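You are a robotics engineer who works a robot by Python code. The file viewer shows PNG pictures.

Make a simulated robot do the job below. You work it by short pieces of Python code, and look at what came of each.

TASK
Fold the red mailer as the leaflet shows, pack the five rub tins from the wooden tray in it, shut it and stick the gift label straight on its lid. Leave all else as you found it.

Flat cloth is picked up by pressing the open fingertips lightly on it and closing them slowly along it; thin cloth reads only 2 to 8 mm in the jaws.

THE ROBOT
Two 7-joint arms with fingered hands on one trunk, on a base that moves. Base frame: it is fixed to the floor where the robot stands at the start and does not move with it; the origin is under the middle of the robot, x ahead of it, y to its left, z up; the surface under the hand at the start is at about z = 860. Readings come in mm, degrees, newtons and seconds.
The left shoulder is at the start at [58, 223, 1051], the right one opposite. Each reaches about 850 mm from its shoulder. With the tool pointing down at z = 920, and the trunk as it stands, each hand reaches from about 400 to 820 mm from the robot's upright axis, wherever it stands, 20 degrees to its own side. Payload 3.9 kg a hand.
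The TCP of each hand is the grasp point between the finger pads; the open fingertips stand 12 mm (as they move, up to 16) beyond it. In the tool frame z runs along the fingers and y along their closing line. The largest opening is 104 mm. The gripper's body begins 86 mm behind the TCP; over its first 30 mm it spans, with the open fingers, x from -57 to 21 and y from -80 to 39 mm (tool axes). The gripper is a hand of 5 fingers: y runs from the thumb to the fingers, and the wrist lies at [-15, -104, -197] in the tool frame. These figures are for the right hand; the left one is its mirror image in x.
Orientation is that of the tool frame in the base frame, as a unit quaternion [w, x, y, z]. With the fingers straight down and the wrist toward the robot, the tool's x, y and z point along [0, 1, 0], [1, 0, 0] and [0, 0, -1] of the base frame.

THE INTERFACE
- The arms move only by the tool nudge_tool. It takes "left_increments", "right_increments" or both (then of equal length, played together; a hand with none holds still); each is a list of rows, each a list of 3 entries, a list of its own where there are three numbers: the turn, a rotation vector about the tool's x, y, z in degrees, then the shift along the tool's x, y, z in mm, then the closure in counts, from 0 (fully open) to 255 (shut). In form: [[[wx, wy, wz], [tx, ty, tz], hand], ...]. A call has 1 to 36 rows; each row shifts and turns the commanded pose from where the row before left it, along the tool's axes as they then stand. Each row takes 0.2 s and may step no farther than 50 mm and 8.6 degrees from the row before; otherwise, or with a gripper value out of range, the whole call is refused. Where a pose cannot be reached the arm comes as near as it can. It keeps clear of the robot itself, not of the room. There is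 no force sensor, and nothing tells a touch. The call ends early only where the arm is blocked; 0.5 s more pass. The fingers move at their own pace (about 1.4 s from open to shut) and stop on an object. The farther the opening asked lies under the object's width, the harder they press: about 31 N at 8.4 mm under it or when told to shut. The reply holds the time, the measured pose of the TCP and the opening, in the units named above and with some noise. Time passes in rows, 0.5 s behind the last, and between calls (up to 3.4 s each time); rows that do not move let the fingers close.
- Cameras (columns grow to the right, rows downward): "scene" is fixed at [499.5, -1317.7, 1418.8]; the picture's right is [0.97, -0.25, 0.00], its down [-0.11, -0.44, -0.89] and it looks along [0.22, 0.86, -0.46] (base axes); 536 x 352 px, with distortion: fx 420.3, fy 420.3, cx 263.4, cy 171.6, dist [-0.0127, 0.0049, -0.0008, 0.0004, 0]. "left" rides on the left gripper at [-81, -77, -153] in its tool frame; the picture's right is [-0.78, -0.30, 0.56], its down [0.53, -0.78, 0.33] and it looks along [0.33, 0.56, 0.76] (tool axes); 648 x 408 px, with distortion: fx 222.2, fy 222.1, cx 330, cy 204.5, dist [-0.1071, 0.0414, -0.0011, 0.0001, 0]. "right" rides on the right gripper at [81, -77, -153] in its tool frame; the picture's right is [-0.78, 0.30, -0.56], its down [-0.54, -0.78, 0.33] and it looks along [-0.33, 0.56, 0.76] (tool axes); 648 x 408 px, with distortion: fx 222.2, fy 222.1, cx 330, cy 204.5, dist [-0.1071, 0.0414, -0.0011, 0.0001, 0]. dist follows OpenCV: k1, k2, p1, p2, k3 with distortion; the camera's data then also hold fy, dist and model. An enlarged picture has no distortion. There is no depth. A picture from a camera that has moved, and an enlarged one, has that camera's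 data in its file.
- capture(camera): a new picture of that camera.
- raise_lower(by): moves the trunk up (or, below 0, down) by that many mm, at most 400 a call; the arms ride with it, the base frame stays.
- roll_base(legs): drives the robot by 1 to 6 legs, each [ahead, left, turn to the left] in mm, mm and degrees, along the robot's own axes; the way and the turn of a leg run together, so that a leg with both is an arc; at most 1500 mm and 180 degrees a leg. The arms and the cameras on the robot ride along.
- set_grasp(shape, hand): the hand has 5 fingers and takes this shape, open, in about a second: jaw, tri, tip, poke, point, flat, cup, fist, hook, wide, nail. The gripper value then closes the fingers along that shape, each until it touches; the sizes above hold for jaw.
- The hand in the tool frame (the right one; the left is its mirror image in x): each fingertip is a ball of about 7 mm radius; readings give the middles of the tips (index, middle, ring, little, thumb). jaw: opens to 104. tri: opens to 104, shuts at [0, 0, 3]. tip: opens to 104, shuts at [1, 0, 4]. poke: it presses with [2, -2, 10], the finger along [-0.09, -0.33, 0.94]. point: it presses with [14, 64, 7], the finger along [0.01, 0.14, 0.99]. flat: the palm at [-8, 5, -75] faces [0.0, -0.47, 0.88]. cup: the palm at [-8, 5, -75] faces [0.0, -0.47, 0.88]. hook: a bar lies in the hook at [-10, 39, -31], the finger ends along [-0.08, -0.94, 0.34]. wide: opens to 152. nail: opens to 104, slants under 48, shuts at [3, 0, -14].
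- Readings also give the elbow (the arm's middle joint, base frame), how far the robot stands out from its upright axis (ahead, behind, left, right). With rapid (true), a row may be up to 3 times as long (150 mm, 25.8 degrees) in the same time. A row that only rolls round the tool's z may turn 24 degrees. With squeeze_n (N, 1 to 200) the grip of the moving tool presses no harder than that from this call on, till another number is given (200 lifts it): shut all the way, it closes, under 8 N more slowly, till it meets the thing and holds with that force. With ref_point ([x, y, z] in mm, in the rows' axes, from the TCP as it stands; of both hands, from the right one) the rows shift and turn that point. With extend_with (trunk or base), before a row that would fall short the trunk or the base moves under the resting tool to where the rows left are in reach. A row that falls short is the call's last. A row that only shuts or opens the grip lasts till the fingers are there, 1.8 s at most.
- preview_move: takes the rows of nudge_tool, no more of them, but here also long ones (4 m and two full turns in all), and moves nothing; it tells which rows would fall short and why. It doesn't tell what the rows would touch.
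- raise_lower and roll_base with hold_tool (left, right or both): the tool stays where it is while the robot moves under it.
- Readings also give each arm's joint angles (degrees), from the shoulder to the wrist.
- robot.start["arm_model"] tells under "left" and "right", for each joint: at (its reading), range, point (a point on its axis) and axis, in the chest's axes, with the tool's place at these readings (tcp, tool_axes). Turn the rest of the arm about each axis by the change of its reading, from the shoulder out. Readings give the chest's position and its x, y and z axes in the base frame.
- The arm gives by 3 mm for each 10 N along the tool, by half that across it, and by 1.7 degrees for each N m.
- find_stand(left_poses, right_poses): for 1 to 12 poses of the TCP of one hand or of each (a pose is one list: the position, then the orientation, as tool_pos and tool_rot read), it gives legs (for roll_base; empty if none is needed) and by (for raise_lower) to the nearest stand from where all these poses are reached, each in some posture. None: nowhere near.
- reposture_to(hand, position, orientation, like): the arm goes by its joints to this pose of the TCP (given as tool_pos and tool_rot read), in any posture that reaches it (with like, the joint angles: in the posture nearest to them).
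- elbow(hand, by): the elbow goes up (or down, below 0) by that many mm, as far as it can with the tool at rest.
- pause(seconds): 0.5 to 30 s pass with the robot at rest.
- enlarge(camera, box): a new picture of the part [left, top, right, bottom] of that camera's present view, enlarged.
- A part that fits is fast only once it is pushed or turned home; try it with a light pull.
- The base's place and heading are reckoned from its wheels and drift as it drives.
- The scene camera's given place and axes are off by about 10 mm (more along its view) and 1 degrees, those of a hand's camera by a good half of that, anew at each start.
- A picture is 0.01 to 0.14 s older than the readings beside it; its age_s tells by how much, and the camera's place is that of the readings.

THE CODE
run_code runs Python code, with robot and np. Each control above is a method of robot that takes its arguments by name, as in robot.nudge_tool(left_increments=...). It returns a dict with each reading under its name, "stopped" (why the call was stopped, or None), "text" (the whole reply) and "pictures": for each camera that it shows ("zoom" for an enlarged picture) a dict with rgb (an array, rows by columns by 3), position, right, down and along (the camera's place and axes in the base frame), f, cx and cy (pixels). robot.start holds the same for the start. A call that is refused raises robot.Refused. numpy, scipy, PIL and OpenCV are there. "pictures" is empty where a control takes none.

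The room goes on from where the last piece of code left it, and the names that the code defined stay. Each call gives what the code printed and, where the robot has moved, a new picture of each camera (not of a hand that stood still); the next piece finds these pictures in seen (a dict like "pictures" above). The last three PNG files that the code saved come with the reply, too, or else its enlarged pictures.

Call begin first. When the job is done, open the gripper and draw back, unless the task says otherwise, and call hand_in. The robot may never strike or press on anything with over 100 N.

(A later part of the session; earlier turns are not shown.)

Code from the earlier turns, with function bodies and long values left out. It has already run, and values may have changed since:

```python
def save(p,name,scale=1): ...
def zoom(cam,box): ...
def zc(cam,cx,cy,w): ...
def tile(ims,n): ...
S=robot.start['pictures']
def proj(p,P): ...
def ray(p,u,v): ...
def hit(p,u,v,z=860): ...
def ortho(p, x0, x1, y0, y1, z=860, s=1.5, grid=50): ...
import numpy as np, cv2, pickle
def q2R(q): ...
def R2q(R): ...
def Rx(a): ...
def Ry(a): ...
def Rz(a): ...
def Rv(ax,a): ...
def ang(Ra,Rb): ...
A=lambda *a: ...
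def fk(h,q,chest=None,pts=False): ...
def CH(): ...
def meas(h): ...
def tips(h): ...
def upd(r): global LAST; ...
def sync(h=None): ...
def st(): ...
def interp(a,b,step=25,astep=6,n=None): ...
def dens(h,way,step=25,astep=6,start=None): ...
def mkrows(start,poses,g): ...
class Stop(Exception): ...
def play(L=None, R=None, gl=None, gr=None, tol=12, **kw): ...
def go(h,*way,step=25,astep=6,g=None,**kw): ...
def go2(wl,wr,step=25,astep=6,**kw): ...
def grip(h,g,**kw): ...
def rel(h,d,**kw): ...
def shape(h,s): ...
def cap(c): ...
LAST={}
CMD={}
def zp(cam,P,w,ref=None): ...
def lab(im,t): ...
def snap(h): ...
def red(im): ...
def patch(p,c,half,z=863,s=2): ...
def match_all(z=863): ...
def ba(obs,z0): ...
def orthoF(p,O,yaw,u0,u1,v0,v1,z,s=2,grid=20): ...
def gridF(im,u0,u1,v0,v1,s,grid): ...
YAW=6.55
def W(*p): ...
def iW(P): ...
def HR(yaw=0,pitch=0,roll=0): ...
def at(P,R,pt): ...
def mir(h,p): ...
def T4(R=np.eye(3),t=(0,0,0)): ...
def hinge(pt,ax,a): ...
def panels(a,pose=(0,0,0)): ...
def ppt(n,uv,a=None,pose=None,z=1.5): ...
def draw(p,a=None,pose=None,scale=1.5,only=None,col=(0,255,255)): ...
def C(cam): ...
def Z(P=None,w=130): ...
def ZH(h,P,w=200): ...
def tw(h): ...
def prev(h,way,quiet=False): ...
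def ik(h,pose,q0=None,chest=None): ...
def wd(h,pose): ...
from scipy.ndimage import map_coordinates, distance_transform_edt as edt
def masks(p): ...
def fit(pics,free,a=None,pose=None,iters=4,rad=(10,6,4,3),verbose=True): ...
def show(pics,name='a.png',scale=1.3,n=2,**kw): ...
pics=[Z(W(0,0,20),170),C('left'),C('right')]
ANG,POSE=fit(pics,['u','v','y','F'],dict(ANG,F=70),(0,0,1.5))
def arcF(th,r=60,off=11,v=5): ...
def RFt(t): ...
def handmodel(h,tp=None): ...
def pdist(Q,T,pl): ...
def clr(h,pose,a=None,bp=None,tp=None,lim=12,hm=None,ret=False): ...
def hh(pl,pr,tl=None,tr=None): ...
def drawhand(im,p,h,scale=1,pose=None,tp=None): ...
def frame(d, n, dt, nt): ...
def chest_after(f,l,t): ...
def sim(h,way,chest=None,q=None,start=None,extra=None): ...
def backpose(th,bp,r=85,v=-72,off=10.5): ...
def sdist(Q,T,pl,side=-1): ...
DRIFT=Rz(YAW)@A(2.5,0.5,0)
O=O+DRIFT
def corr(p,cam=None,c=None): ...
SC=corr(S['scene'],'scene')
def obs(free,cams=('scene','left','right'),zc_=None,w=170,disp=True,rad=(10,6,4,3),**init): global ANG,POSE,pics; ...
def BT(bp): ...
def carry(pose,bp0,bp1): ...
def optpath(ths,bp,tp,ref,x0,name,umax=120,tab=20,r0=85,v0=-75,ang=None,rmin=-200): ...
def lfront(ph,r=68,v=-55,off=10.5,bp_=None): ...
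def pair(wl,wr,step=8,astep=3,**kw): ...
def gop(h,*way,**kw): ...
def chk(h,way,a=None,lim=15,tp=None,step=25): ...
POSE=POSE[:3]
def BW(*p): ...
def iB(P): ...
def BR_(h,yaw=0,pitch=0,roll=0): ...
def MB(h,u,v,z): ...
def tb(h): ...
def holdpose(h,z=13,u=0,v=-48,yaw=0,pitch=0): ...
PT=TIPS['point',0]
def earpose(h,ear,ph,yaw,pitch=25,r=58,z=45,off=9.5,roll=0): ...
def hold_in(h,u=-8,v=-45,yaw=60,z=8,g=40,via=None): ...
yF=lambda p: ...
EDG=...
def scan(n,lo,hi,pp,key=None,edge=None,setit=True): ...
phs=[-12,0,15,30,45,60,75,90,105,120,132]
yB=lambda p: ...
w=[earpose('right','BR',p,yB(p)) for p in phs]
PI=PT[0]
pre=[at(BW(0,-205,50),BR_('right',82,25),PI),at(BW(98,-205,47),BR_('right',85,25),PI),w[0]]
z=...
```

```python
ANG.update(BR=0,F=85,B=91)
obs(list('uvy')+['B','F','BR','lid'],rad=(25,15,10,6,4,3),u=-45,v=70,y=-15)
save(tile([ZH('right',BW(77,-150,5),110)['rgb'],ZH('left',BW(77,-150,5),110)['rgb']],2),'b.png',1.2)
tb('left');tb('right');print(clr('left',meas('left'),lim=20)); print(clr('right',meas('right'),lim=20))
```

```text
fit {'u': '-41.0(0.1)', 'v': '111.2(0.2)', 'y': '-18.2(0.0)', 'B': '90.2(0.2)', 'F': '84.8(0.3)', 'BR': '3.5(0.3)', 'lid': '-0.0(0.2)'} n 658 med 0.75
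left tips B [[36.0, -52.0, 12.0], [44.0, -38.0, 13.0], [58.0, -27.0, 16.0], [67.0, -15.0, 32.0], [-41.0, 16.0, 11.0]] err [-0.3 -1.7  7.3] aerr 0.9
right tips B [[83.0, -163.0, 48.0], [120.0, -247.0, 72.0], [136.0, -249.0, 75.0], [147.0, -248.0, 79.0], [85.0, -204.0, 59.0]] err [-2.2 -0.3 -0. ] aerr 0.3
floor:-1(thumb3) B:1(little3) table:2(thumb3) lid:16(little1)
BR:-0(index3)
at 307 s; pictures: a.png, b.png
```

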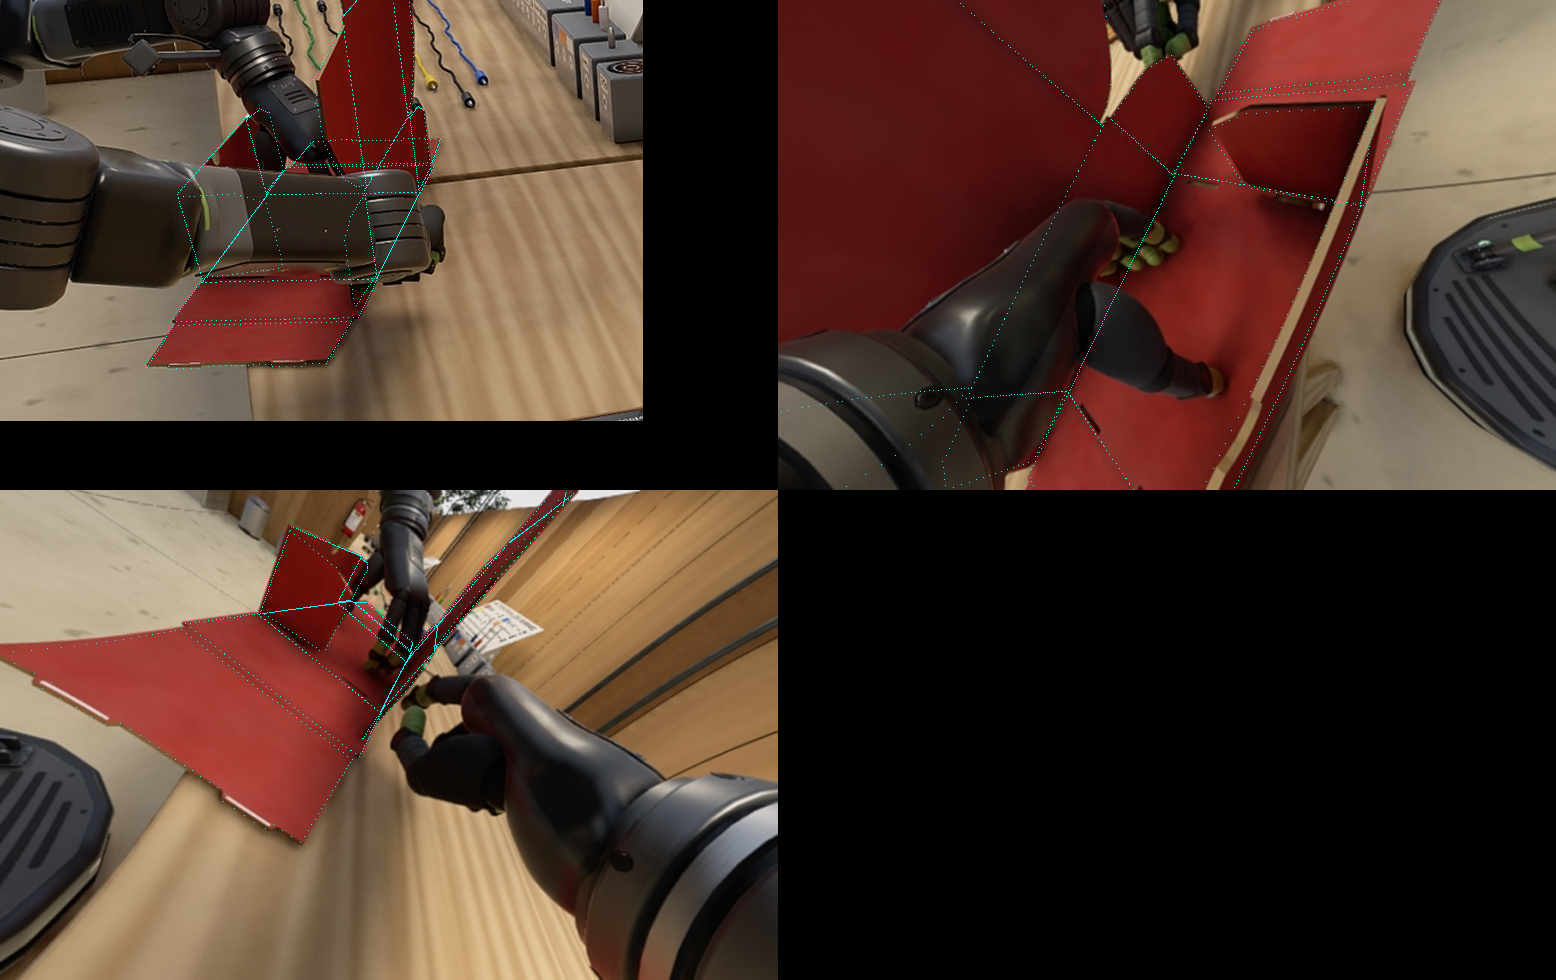

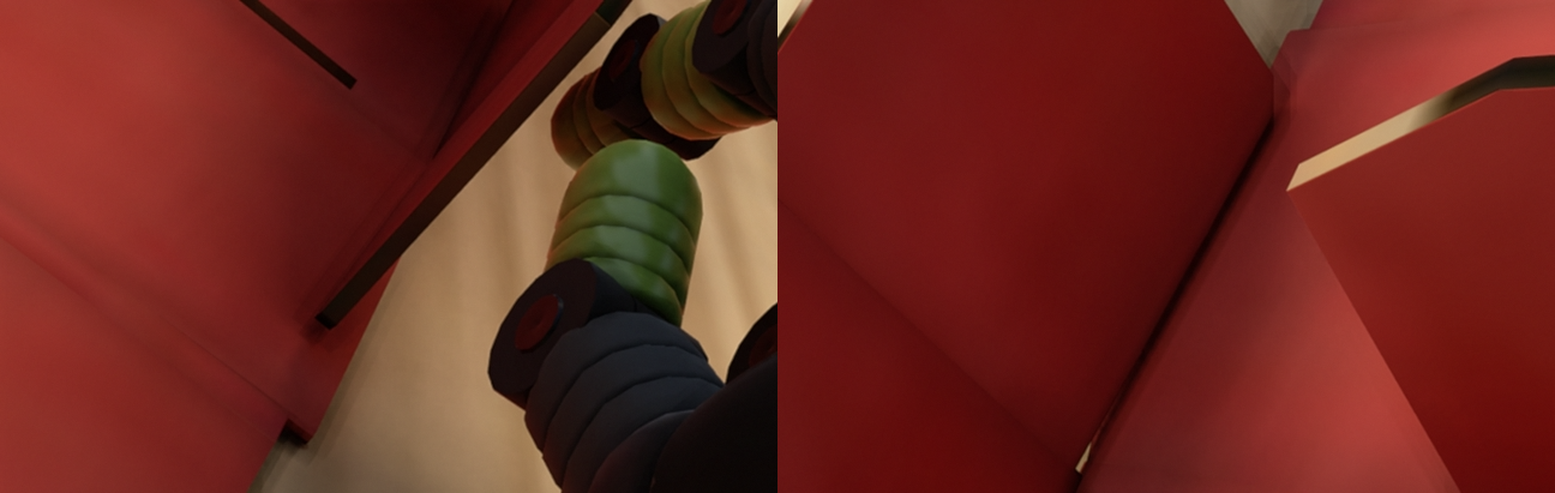

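```python
z=corr(zoom('scene',[85,50,245,155]),'scene')
a=orthoF(z,O,YAW,-200,450,150,750,860,1.3,50)
b=orthoF(corr(S['scene'],'scene'),O,YAW,-200,450,150,750,860,1.3,50)
save(tile([a,b],2),'a.png')
print(np.round(iW([ppt('L3',(s*70,289)) for s in(-1,1)])))
```

```text
[[-17. 408.   2.]
 [116. 364.   2.]]
at 307 s; pictures: a.png
```

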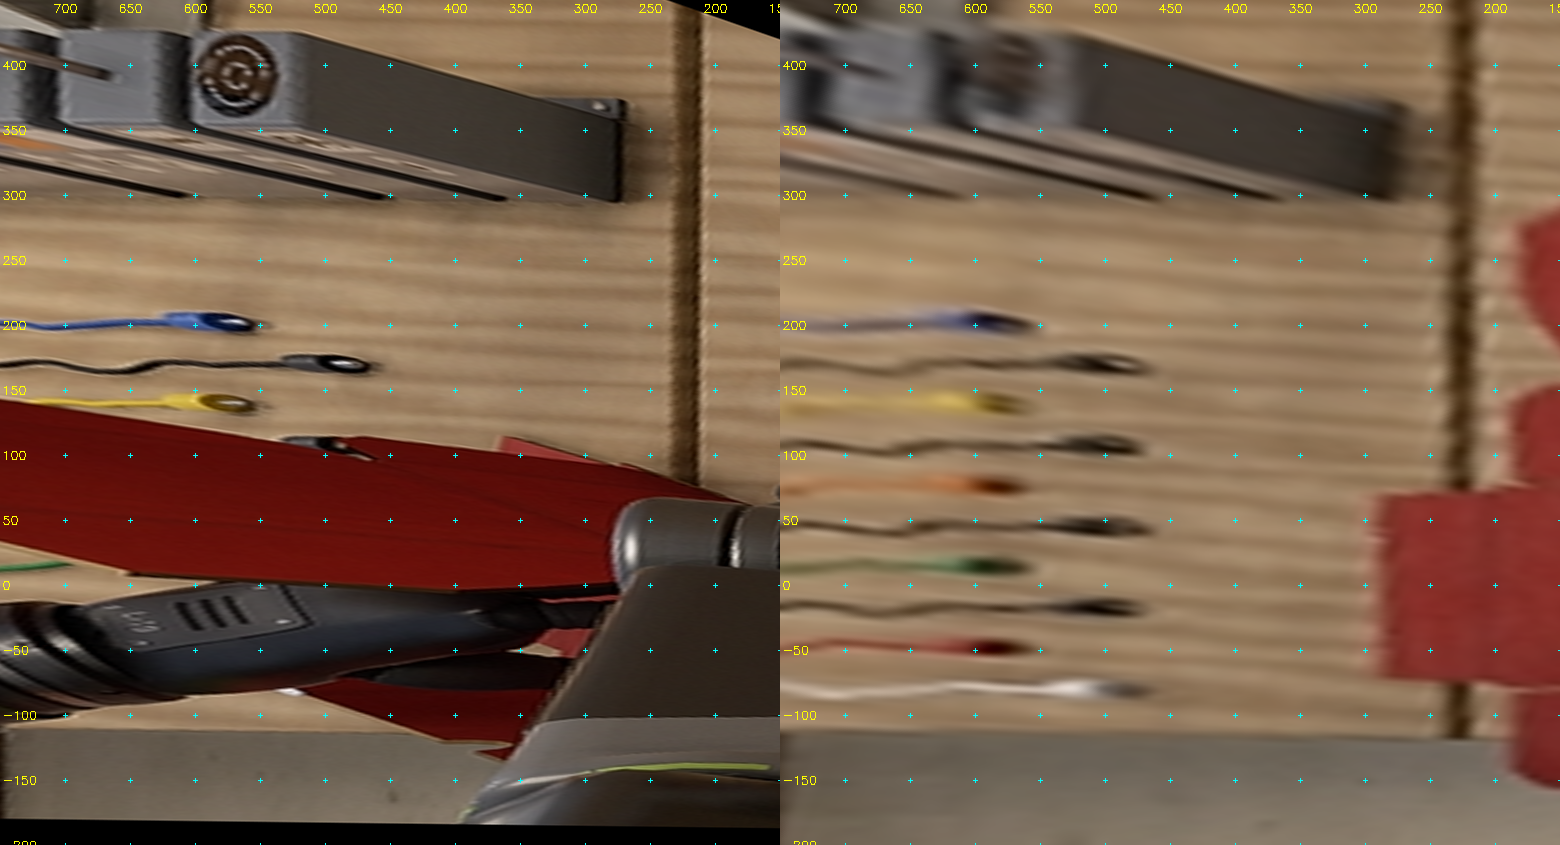

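```python
POSE=POSE[:3]
w=[at(BW(100,-225,60),CMD['right'][1],PI),at(BW(60,-300,170),BR_('right',70,15),PI),(W(-40,-260,200),HR(40,0))]
chk('right',w,lim=20); gop('right',*w)
p,R=CMD['left']
w=[(p+A(0,0,15),R),(BW(-20,0,50),R),(BW(-30,10,130),R),(BW(-110,60,190),HR(-40,0))]
chk('left',w,lim=20); gop('left',*w,step=15)
obs(list('uvy')+['B','F','lid'],disp=False); P0=POSE
# where the hands will be after the turn
x,y,hd=LAST['robot x, y, heading']; c=A(x,y,0)
for t in (-5,-10,-15,-20):
    print(t,[clr(h,(c+Rz(t)@(CMD[h][0]-c),Rz(t)@CMD[h][1]),lim=60) for h in('left','right')])
```

```text
right min clearances {'BR': (7, 'index3', 0)}
left min clearances {'floor': (8, 'thumb3', 0), 'B': (0, 'little3', 0), 'lid': (11, 'little1', 0), 'table': (11, 'thumb3', 0), 'F': (5, 'thumb2', 2)}
fit {'u': '-40.9(0.1)', 'v': '110.9(0.2)', 'y': '-18.2(0.0)', 'B': '89.4(0.2)', 'F': '83.9(0.2)', 'lid': '-0.5(0.4)'} n 697 med 0.89
-5 ['', '']
-10 ['', '']
-15 ['lid:39(little3) T:43(little2)', '']
-20 ['lid:20(little3) T:24(little2) DR:33(ring2)', '']
at 315 s; pictures: scene, right, left, 370_zoom.png
```

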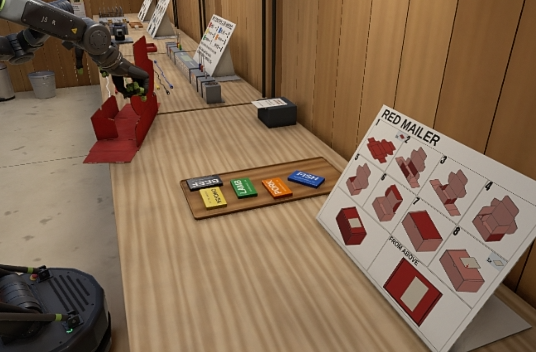

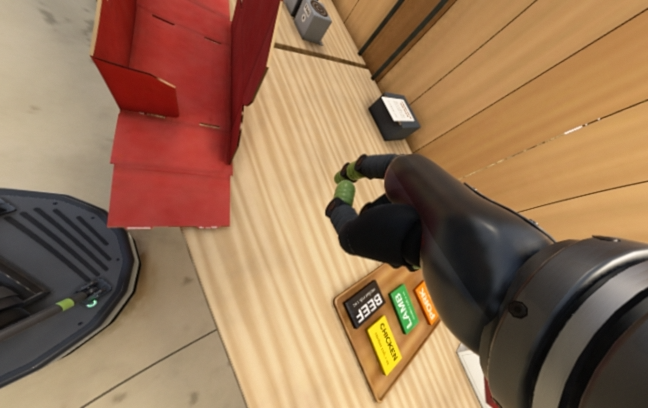

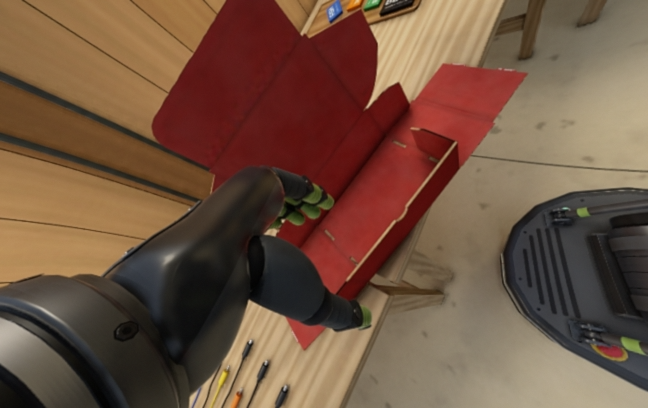

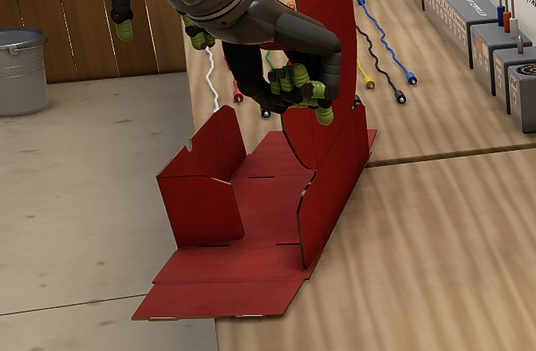

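```python
gop('left',(W(-170,260,190),HR(-35,0)))
def drive(legs,cams=('left','right'),**kw):
    global O,DRIFT,SC,POSE
    obs(list('uvy'),cams,disp=False); P0=POSE
    r=upd(robot.roll_base(legs=legs,**kw)); print('drive',r['stopped'],LAST['robot x, y, heading']); sync()
    obs(list('uvy'),cams,disp=False); P1=POSE
    print('apparent shift',np.array(P1)-np.array(P0)); return P0,P1
P0,P1=drive([[0,0,-20]])
obs(list('uvy'),('scene',),disp=False); Ps=POSE
POSE=P1; obs(list('uvy')+['F','B']); st()
```

```text
fit {'u': '-41.3(0.1)', 'v': '110.7(0.2)', 'y': '-18.2(0.0)'} n 366 med 0.97
drive None [-42.1, 15.0, 6.4]
fit {'u': '-40.9(0.1)', 'v': '109.9(0.1)', 'y': '-18.0(0.0)'} n 378 med 0.73
apparent shift [ 0.37 -0.8   0.25  0.    0.    0.  ]
fit {'u': '-40.3(0.1)', 'v': '111.7(0.4)', 'y': '-18.1(0.0)'} n 298 med 0.64
fit {'u': '-40.8(0.1)', 'v': '110.0(0.1)', 'y': '-18.0(0.0)', 'F': '84.7(0.3)', 'B': '89.4(0.1)'} n 669 med 0.69
left pos [ 334.7  205.2 1048.7] err [0. 0. 0.] aerr 0.0 w 90.0 jaw q [68, 52, -47, 123, 84, -82, 9]
right pos [ 337.5 -328.6 1058.2] err [0. 0. 0.] aerr 0.0 w 96.0 point q [20, 132, -30, 126, 132, -27, -16]
at 317 s; pictures: scene, right, left, a.png
```

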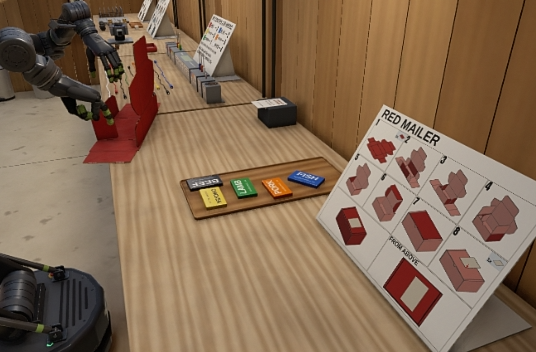

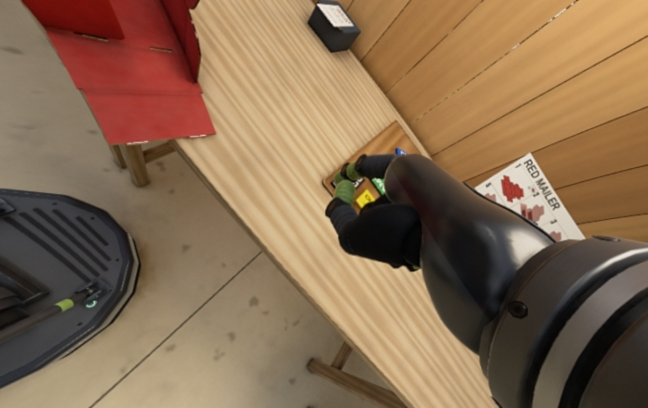

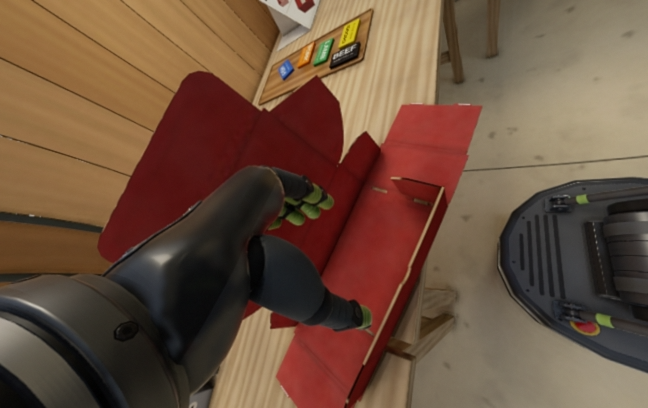

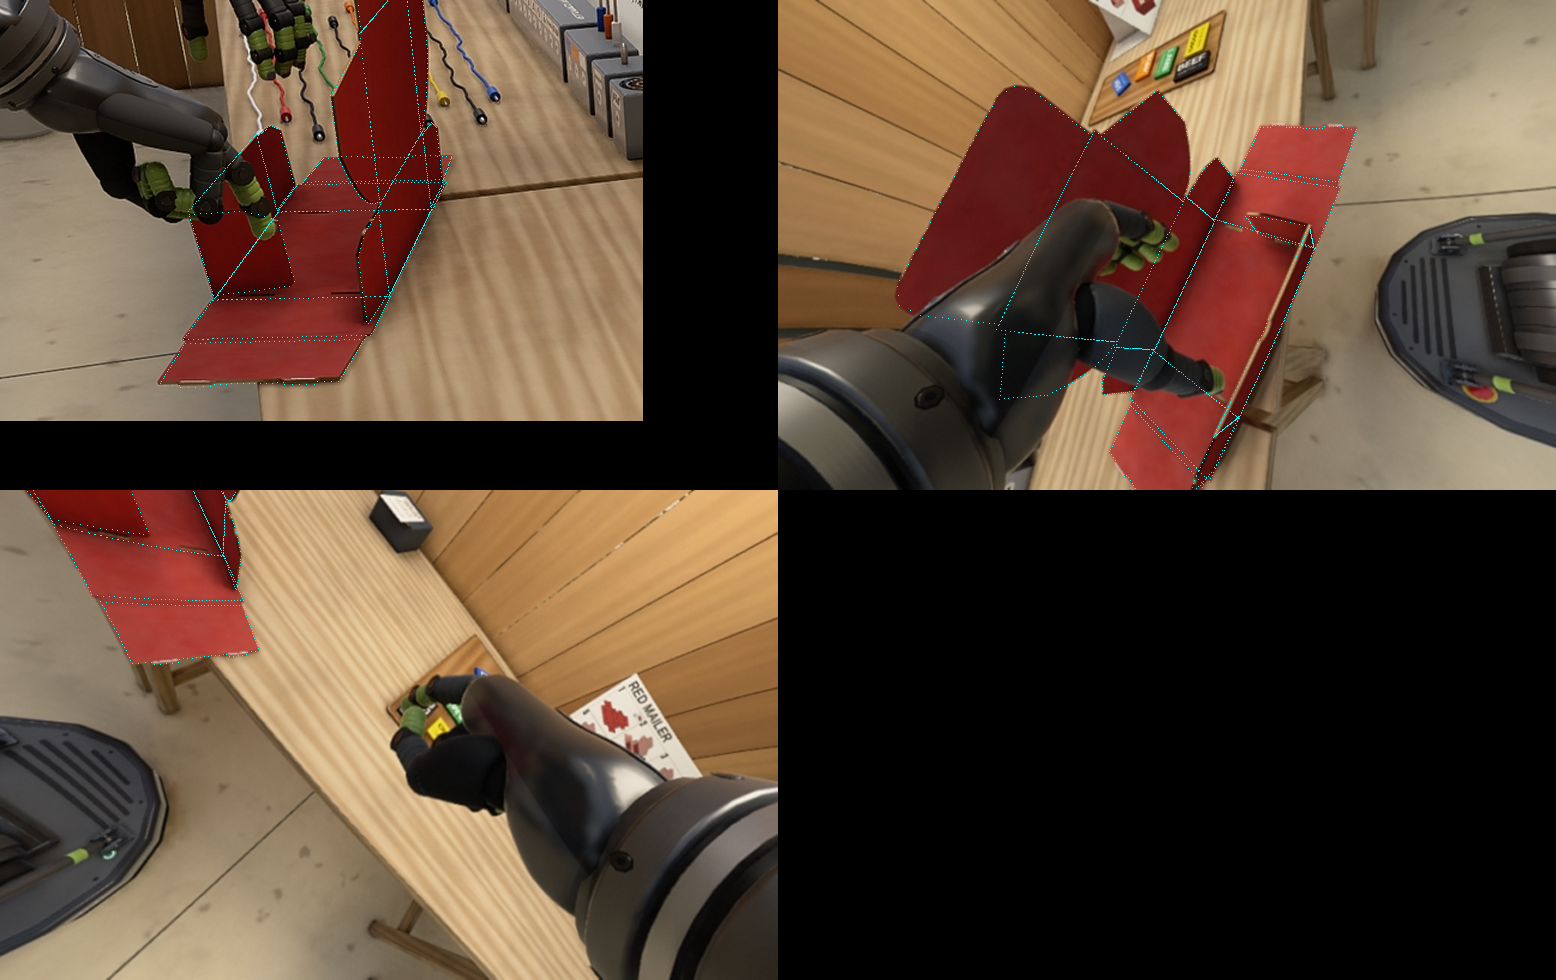

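```python
POSE=POSE[:3]
def pinch_front(h,v=-45,roll=20,z=58):
    P=ppt('F',(-77-z,v if h=='right' else -v)); R=BR_(h,0,ANG['F']*-1+90,roll)
    way=[(P+A(0,0,70),R),(P,R)]
    chk(h,way,lim=10); gop(h,way[0],g=130); go(h,way[1],step=15)
    grip(h,255,squeeze_n=25)
def unpinch(h,up=70):
    grip(h,130,squeeze_n=200); rel(h,(0,0,up),step=18)
pinch_front('left'); tb('left')
tgt=(-35,-10,-14)
gop('left',carry(CMD['left'],POSE,tgt),step=10,astep=2)
obs(list('uvy')+['F','B'],rad=(25,15,10,6,4,3),u=tgt[0],v=tgt[1],y=tgt[2])
```

```text
left min clearances {}
left tips B [[-79.0, 37.0, 57.0], [-78.0, 54.0, 53.0], [-77.0, 71.0, 50.0], [-78.0, 89.0, 55.0], [-91.0, 44.0, 55.0]] err [ 0.1 -0.3 -0.9] aerr 0.6
fit {'u': '-32.6(0.1)', 'v': '-0.7(0.1)', 'y': '-5.5(0.0)', 'F': '90.3(0.2)', 'B': '88.2(0.1)'} n 560 med 0.63
at 327 s; pictures: scene, left, a.png
```

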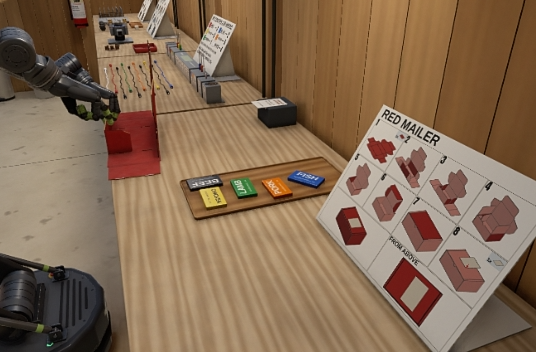

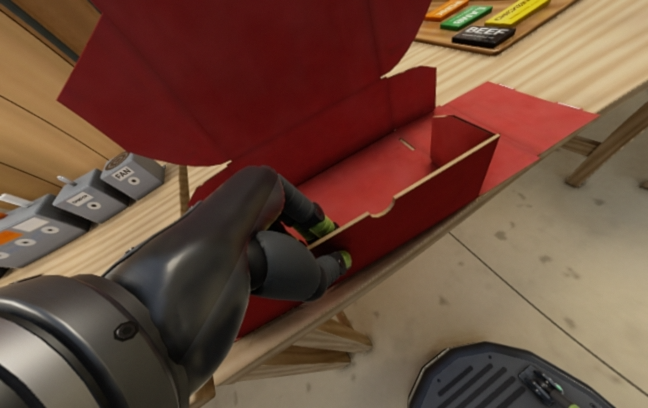

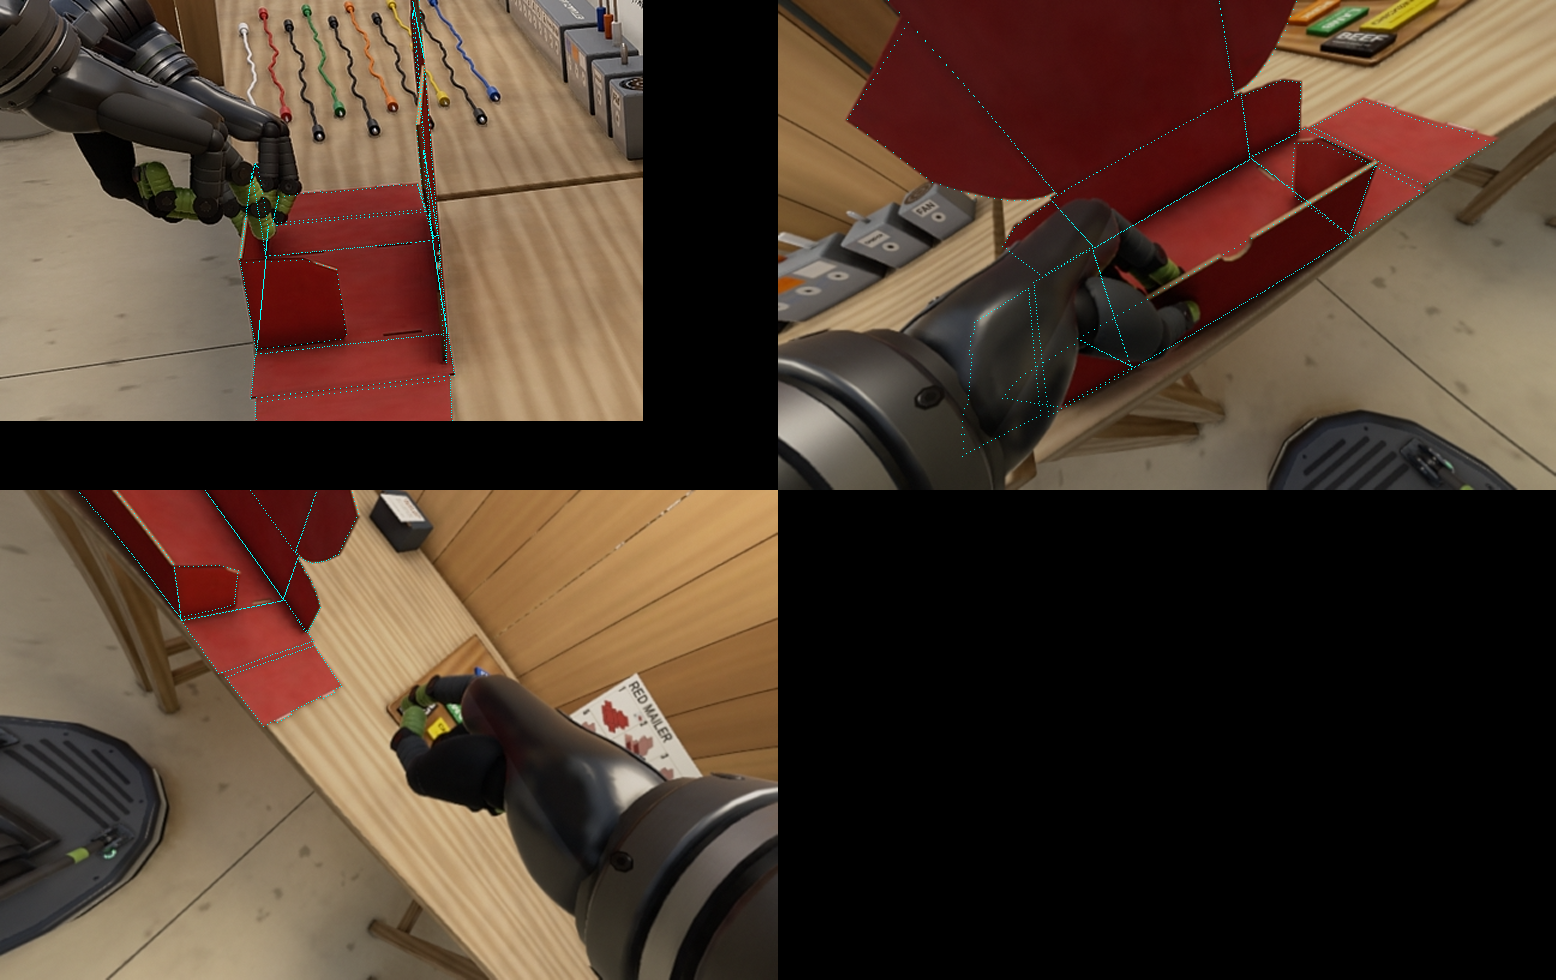

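```python
POSE=POSE[:3]
gop('left',carry(CMD['left'],POSE,(-35,-3,-19)),step=10,astep=2)
unpinch('left')
obs(list('uvy')+['F','B','lid'],rad=(25,15,10,6,4,3),y=-12,disp=True); POSE=POSE[:3]
grip('left',0); play(L=[CMD['left']]*3); JAW0=np.array(LAST['left_fingertips'])*A(-1,1,1); print(JAW0.tolist())
for u,yaw,pt in [(2,0,0),(2,15,0),(4,25,0),(4,35,0),(6,45,0)]:
    hp=holdpose('left',13,u=u,v=-35,yaw=yaw,pitch=pt); print(u,yaw,clr('left',hp,lim=30))
```

```text
fit {'u': '-34.7(0.1)', 'v': '-0.9(0.1)', 'y': '-18.2(0.0)', 'F': '89.2(0.2)', 'B': '87.3(0.2)', 'lid': '0.4(0.4)'} n 677 med 0.68
[[5.7, 58.0, 2.9], [-11.2, 59.4, 4.2], [-27.1, 59.9, -0.4], [-42.9, 56.5, -18.5], [-0.4, -61.2, 1.0]]
2 0 B:-3(middle2) floor:-2(middle3) table:1(middle3) F:2(thumb2) lid:24(middle1) BL:29(little3)
2 15 B:-4(middle2) floor:-2(middle3) table:1(middle3) F:4(thumb2) lid:22(ring1)
4 25 B:-6(ring2) floor:-2(middle3) table:1(middle3) F:10(thumb2) lid:18(little1)
4 35 B:-6(little3) floor:-2(middle3) table:1(middle3) F:15(thumb1) lid:16(little1)
6 45 B:-7(little3) floor:-2(middle3) table:1(middle3) lid:14(little1) F:24(thumb1) L:26(thumb3)
at 335 s; pictures: scene, left, a.png
```

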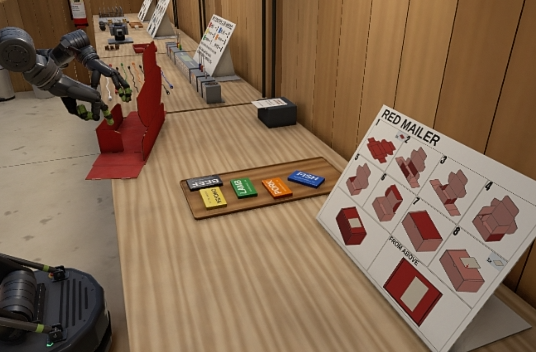

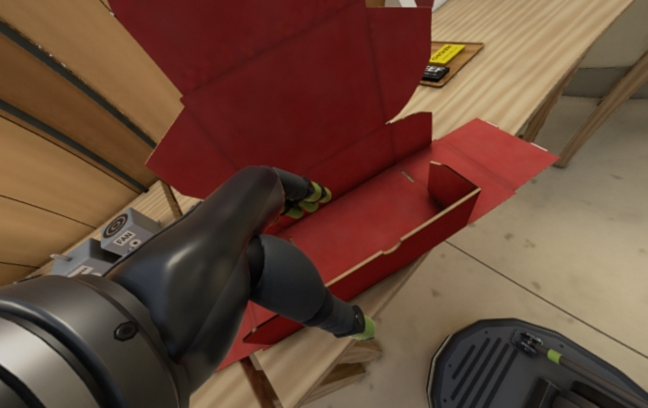

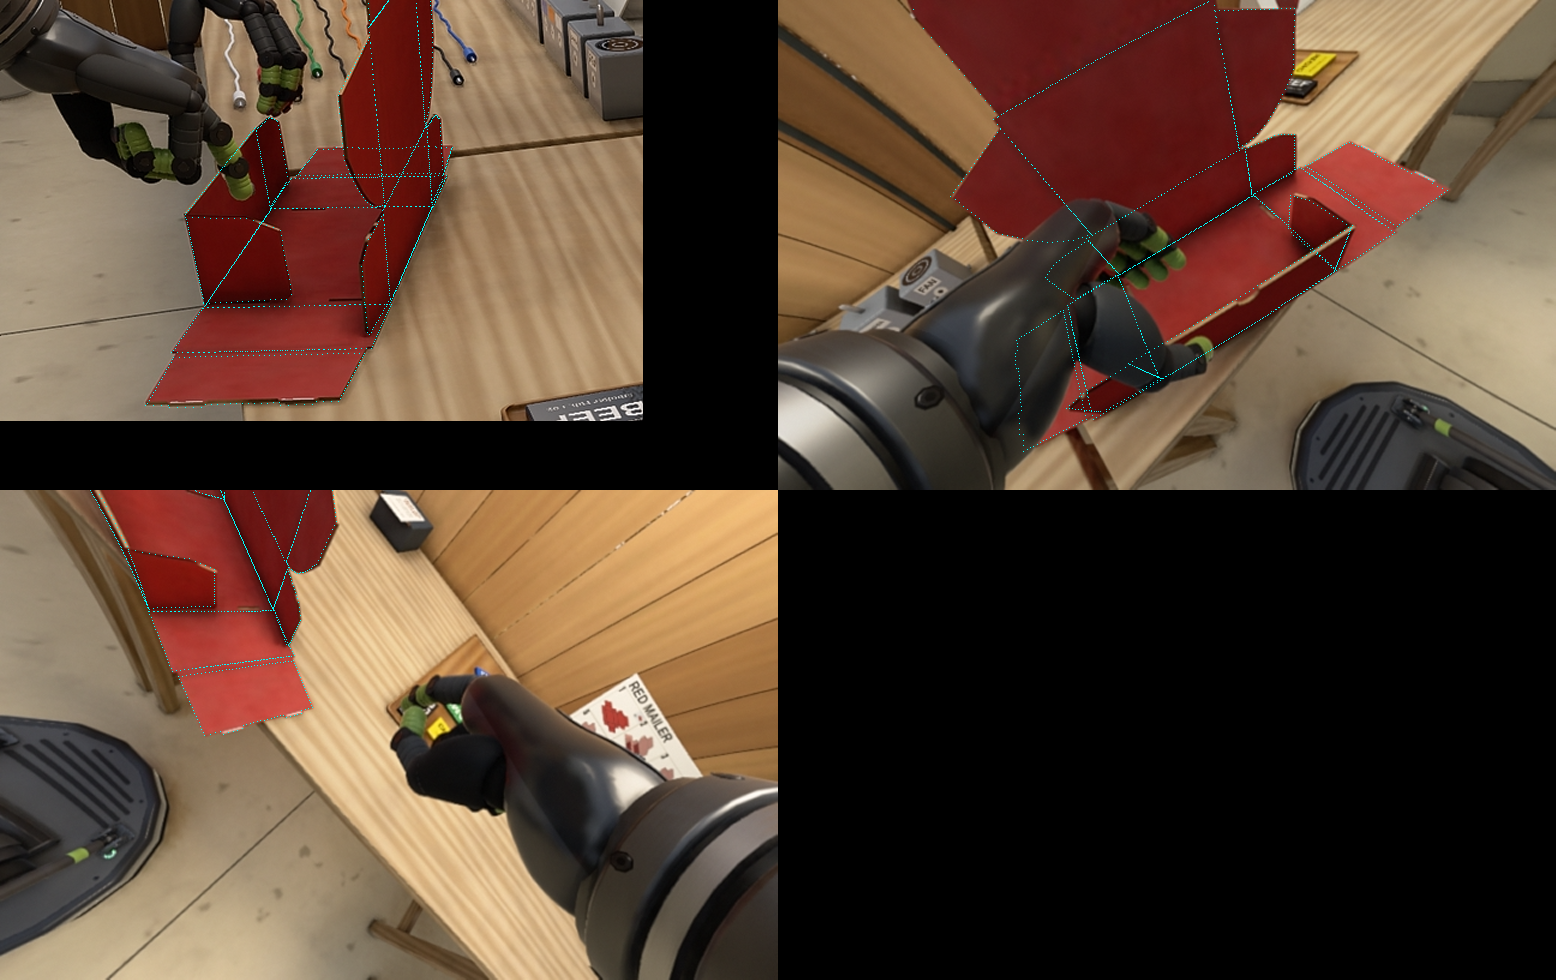

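```python
def brace(h,v=-35,yaw=15,u=2,z=7,via=None):
    hp=lambda uu,zz: holdpose(h,zz,uu,v,yaw)
    grip(h,70)
    way=(via or [])+[hp(u-12,125),hp(u-4,70),hp(u,24)]
    chk(h,way,lim=12)
    gop(h,*way,step=20); grip(h,0); play(**{h[0].upper():[CMD[h]]*2}); go(h,hp(u,z),step=4); tb(h)
brace('left')
ANG['B']=84
phs=[-12,0,12,25]
w=[earpose('right','BR',p,85,z=38) for p in phs]
pre=[at(BW(60,-260,130),BR_('right',75,15),PI),at(BW(102,-215,45),BR_('right',85,25),PI),w[0]]
chk('right',pre,lim=25); gop('right',*pre,step=20)
obs(list('uvy')+['F','B','BR'],disp=False); POSE=POSE[:3]
w=[earpose('right','BR',p,85,z=38) for p in phs]
go('right',*w,step=5); tb('right'); tb('left')
obs(list('uvy')+['F','B','BR'],BR=22,rad=(15,10,6,4,3))
```

```text
left min clearances {'B': (4, 'ring2', 7), 'lid': (8, 'middle1', 6), 'floor': (8, 'middle3', 7), 'F': (12, 'thumb1', 7), 'table': (11, 'middle3', 7)}
left tips B [[57.0, 13.0, 13.0], [63.0, 29.0, 13.0], [68.0, 44.0, 16.0], [68.0, 61.0, 35.0], [-54.0, 49.0, 12.0]] err [ 1.1 -1.4  7.6] aerr 1.4
right min clearances {'BR': (12, 'index2', 13)}
fit {'u': '-33.2(0.1)', 'v': '-1.8(0.2)', 'y': '-18.4(0.0)', 'F': '88.7(0.2)', 'B': '86.6(0.1)', 'BR': '4.6(0.3)'} n 527 med 0.67
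right tips B [[64.0, -164.0, 45.0], [78.0, -255.0, 69.0], [94.0, -261.0, 72.0], [105.0, -263.0, 76.0], [56.0, -204.0, 57.0]] err [-0.1 -0.7  2.2] aerr 0.5
left tips B [[55.0, 14.0, 13.0], [61.0, 29.0, 12.0], [65.0, 46.0, 16.0], [66.0, 62.0, 35.0], [-54.0, 48.0, 13.0]] err [ 0.6 -0.6  8.3] aerr 1.2
fit {'u': '-33.9(0.1)', 'v': '-1.4(0.2)', 'y': '-18.6(0.0)', 'F': '89.3(0.1)', 'B': '87.2(0.1)', 'BR': '8.6(7.4)'} n 553 med 0.67
at 353 s; pictures: scene, right, left, a.png
```

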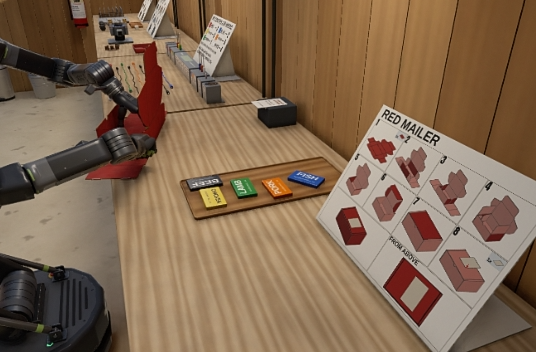

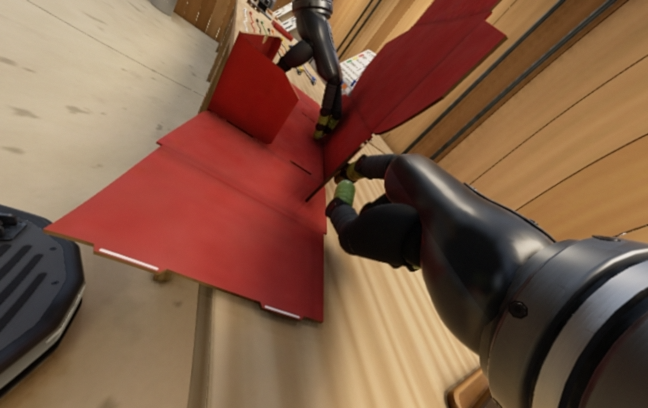

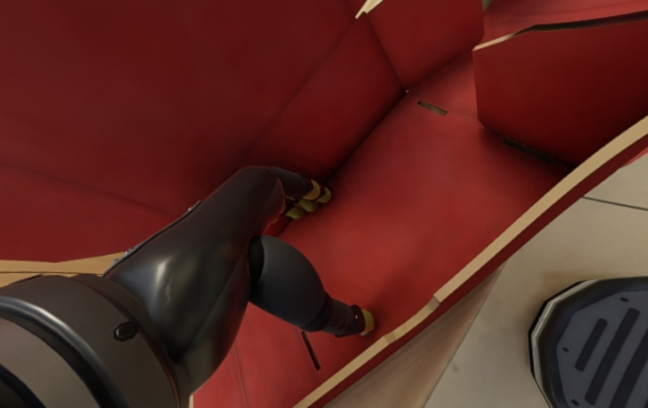

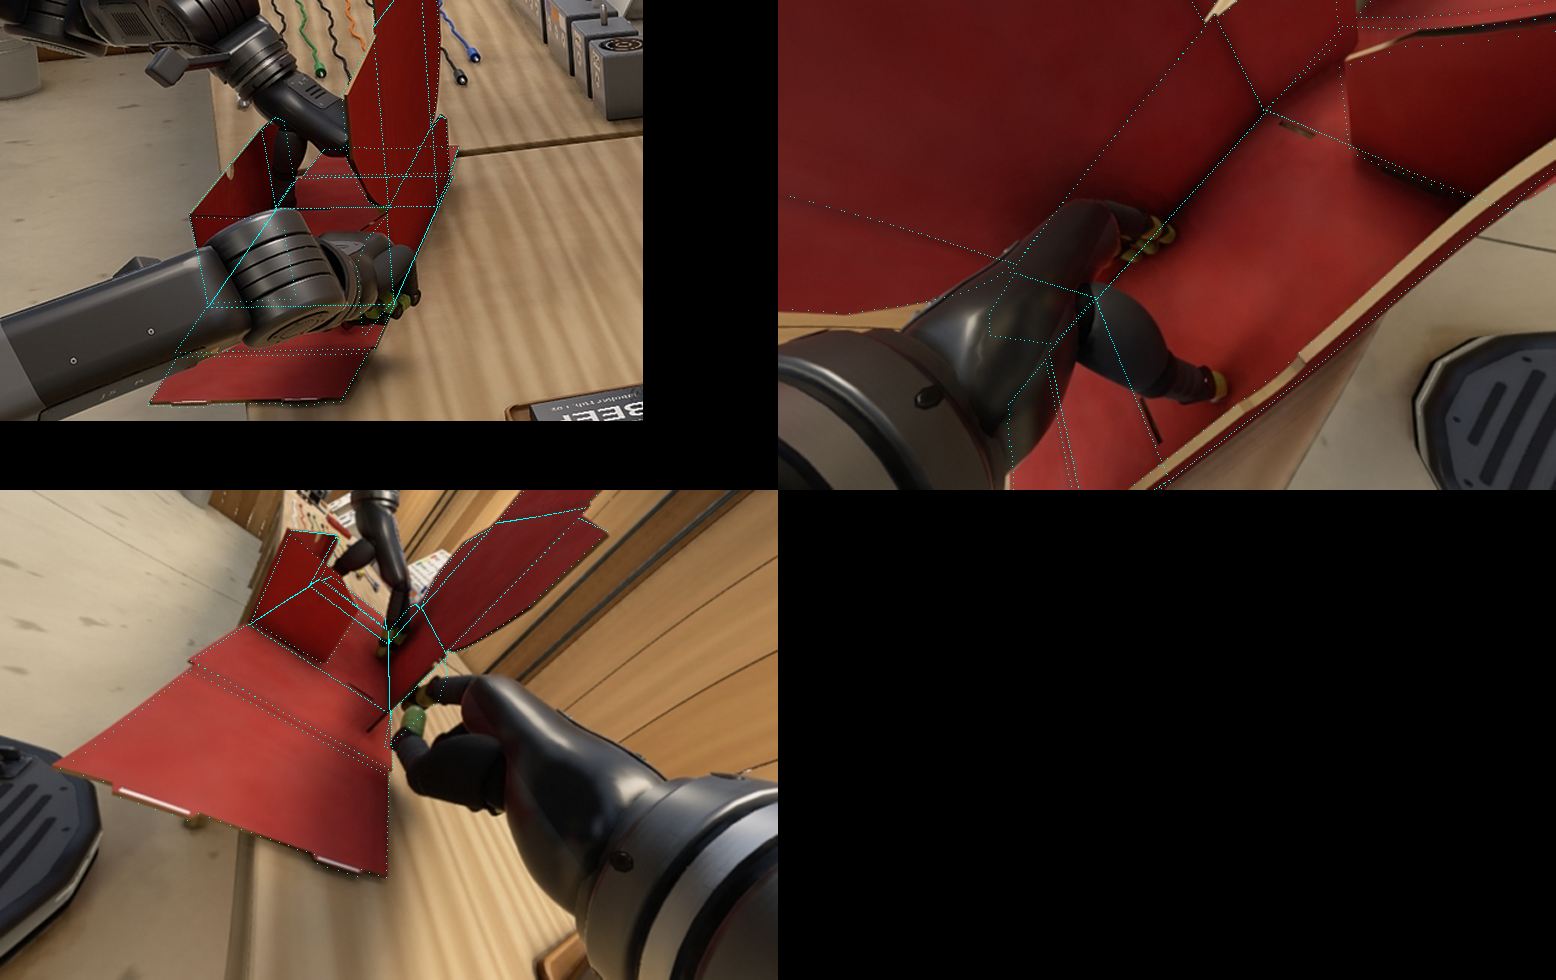

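```python
def earfold(h,ear,stages,yf,z=40,top=None):
    global POSE
    for seg in stages:
        P0=POSE
        go(h,*[earpose(h,ear,p,yf(p),z=z) for p in seg],step=7)
        ANG[ear]=seg[-1]
        obs(list('uvy')+['B'],disp=False); POSE=POSE[:3]
        if abs(POSE[2]-P0[2])>3.5 or np.hypot(POSE[0]-P0[0],POSE[1]-P0[1])>8:
            print('blank moved'); show(pics,scale=1.2); raise Stop()
earfold('right','BR',[[35,45],[55,65,75],[90,105],[120,132]],yB); tb('right')
a=[draw(p,scale=1.2) for p in pics[1:]]
go('right',*[earpose('right','BR',p,yB(p),z=40) for p in (120,105,90,75)],step=12)
ANG['BR']=92; obs(list('uvy')+['B','F'],disp=False); POSE=POSE[:3]
save(tile(a+[draw(p,scale=1.2) for p in pics[1:]],2),'a.png')
```

```text
fit {'u': '-34.1(0.1)', 'v': '-1.7(0.2)', 'y': '-18.6(0.0)', 'B': '87.6(0.1)'} n 588 med 0.84
fit {'u': '-33.9(0.1)', 'v': '-0.9(0.2)', 'y': '-18.6(0.0)', 'B': '86.0(0.1)'} n 578 med 0.79
fit {'u': '-34.0(0.1)', 'v': '-2.7(0.2)', 'y': '-18.5(0.0)', 'B': '86.1(0.1)'} n 642 med 0.57
fit {'u': '-33.4(0.1)', 'v': '-1.7(0.2)', 'y': '-18.5(0.0)', 'B': '83.8(0.1)'} n 609 med 0.61
right tips B [[31.0, -77.0, 51.0], [25.0, -169.0, 72.0], [38.0, -178.0, 76.0], [49.0, -183.0, 79.0], [14.0, -114.0, 61.0]] err [ 0.4 -0.5  1.6] aerr 0.3
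fit {'u': '-33.4(0.1)', 'v': '-1.5(0.2)', 'y': '-18.6(0.0)', 'B': '83.0(0.1)', 'F': '89.0(0.1)'} n 614 med 0.59
at 368 s; pictures: scene, right, a.png
```

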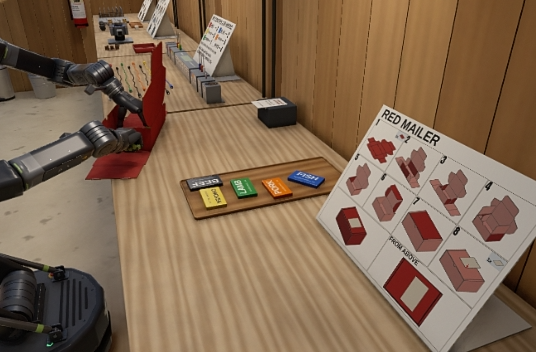

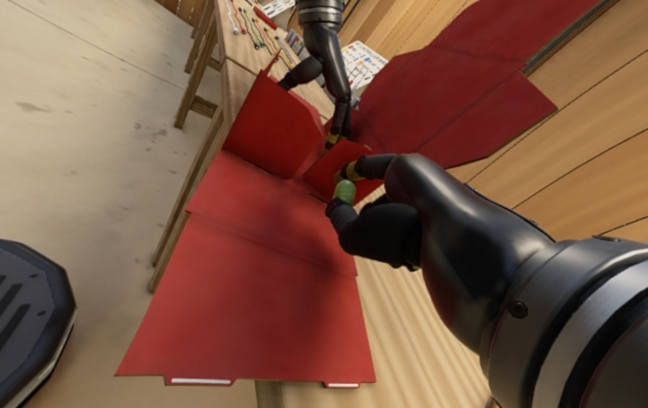

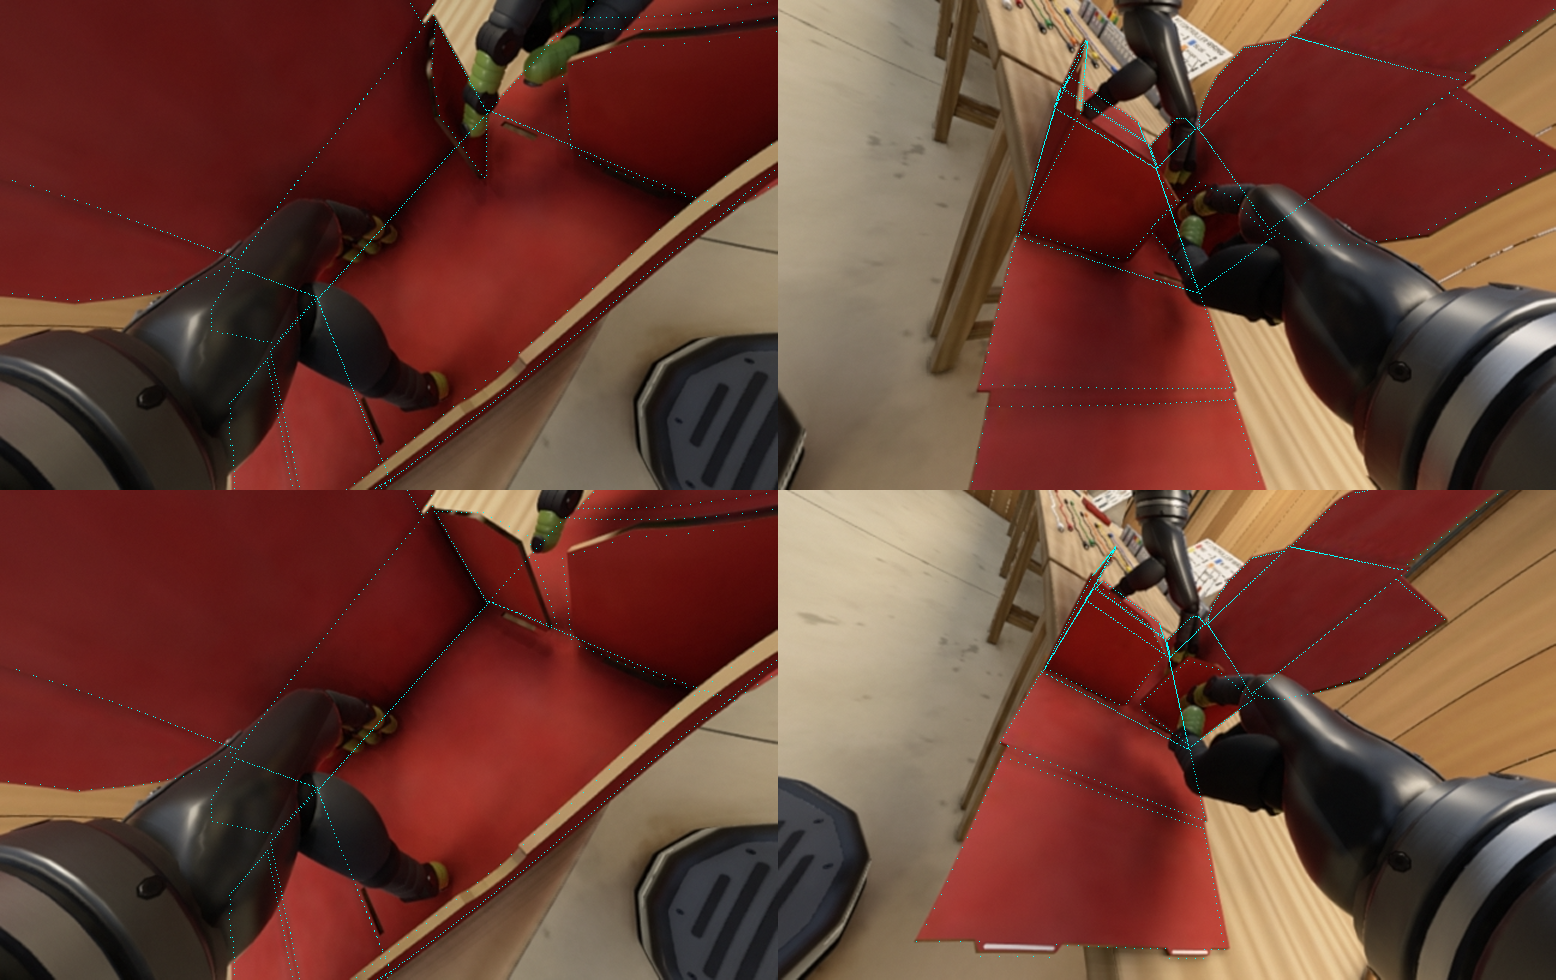

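```python
ANG['BR']=94
z=corr(zoom('left',[340,0,560,140]),'left'); a=draw(z,scale=1.5)
w=[at(BW(20,-200,70),CMD['right'][1],PI),at(BW(20,-270,160),BR_('right',65,15),PI),(W(-60,-260,190),HR(35,0))]
chk('right',w,lim=20); gop('right',*w)
go('left',holdpose('left',16,2,-35,15),step=4)
tgt=(-38,-15,12)
w=[carry(CMD['left'],POSE,np.array(POSE)+(np.array(tgt)-POSE)*t) for t in (.33,.66,1)]
gop('left',*w,step=8,astep=2)
obs(list('uvy')+['B','F'],rad=(25,15,10,6,4,3),u=tgt[0],v=tgt[1],y=tgt[2]-3); POSE=POSE[:3]
save(a,'b.png')
```

```text
right min clearances {'DR': (9, 'index3', 11)}
fit {'u': '-47.2(0.4)', 'v': '-3.4(0.4)', 'y': '-0.8(0.1)', 'B': '78.0(0.1)', 'F': '122.9(0.6)'} n 137 med 0.83
at 379 s; pictures: scene, right, left, a.png, b.png
```

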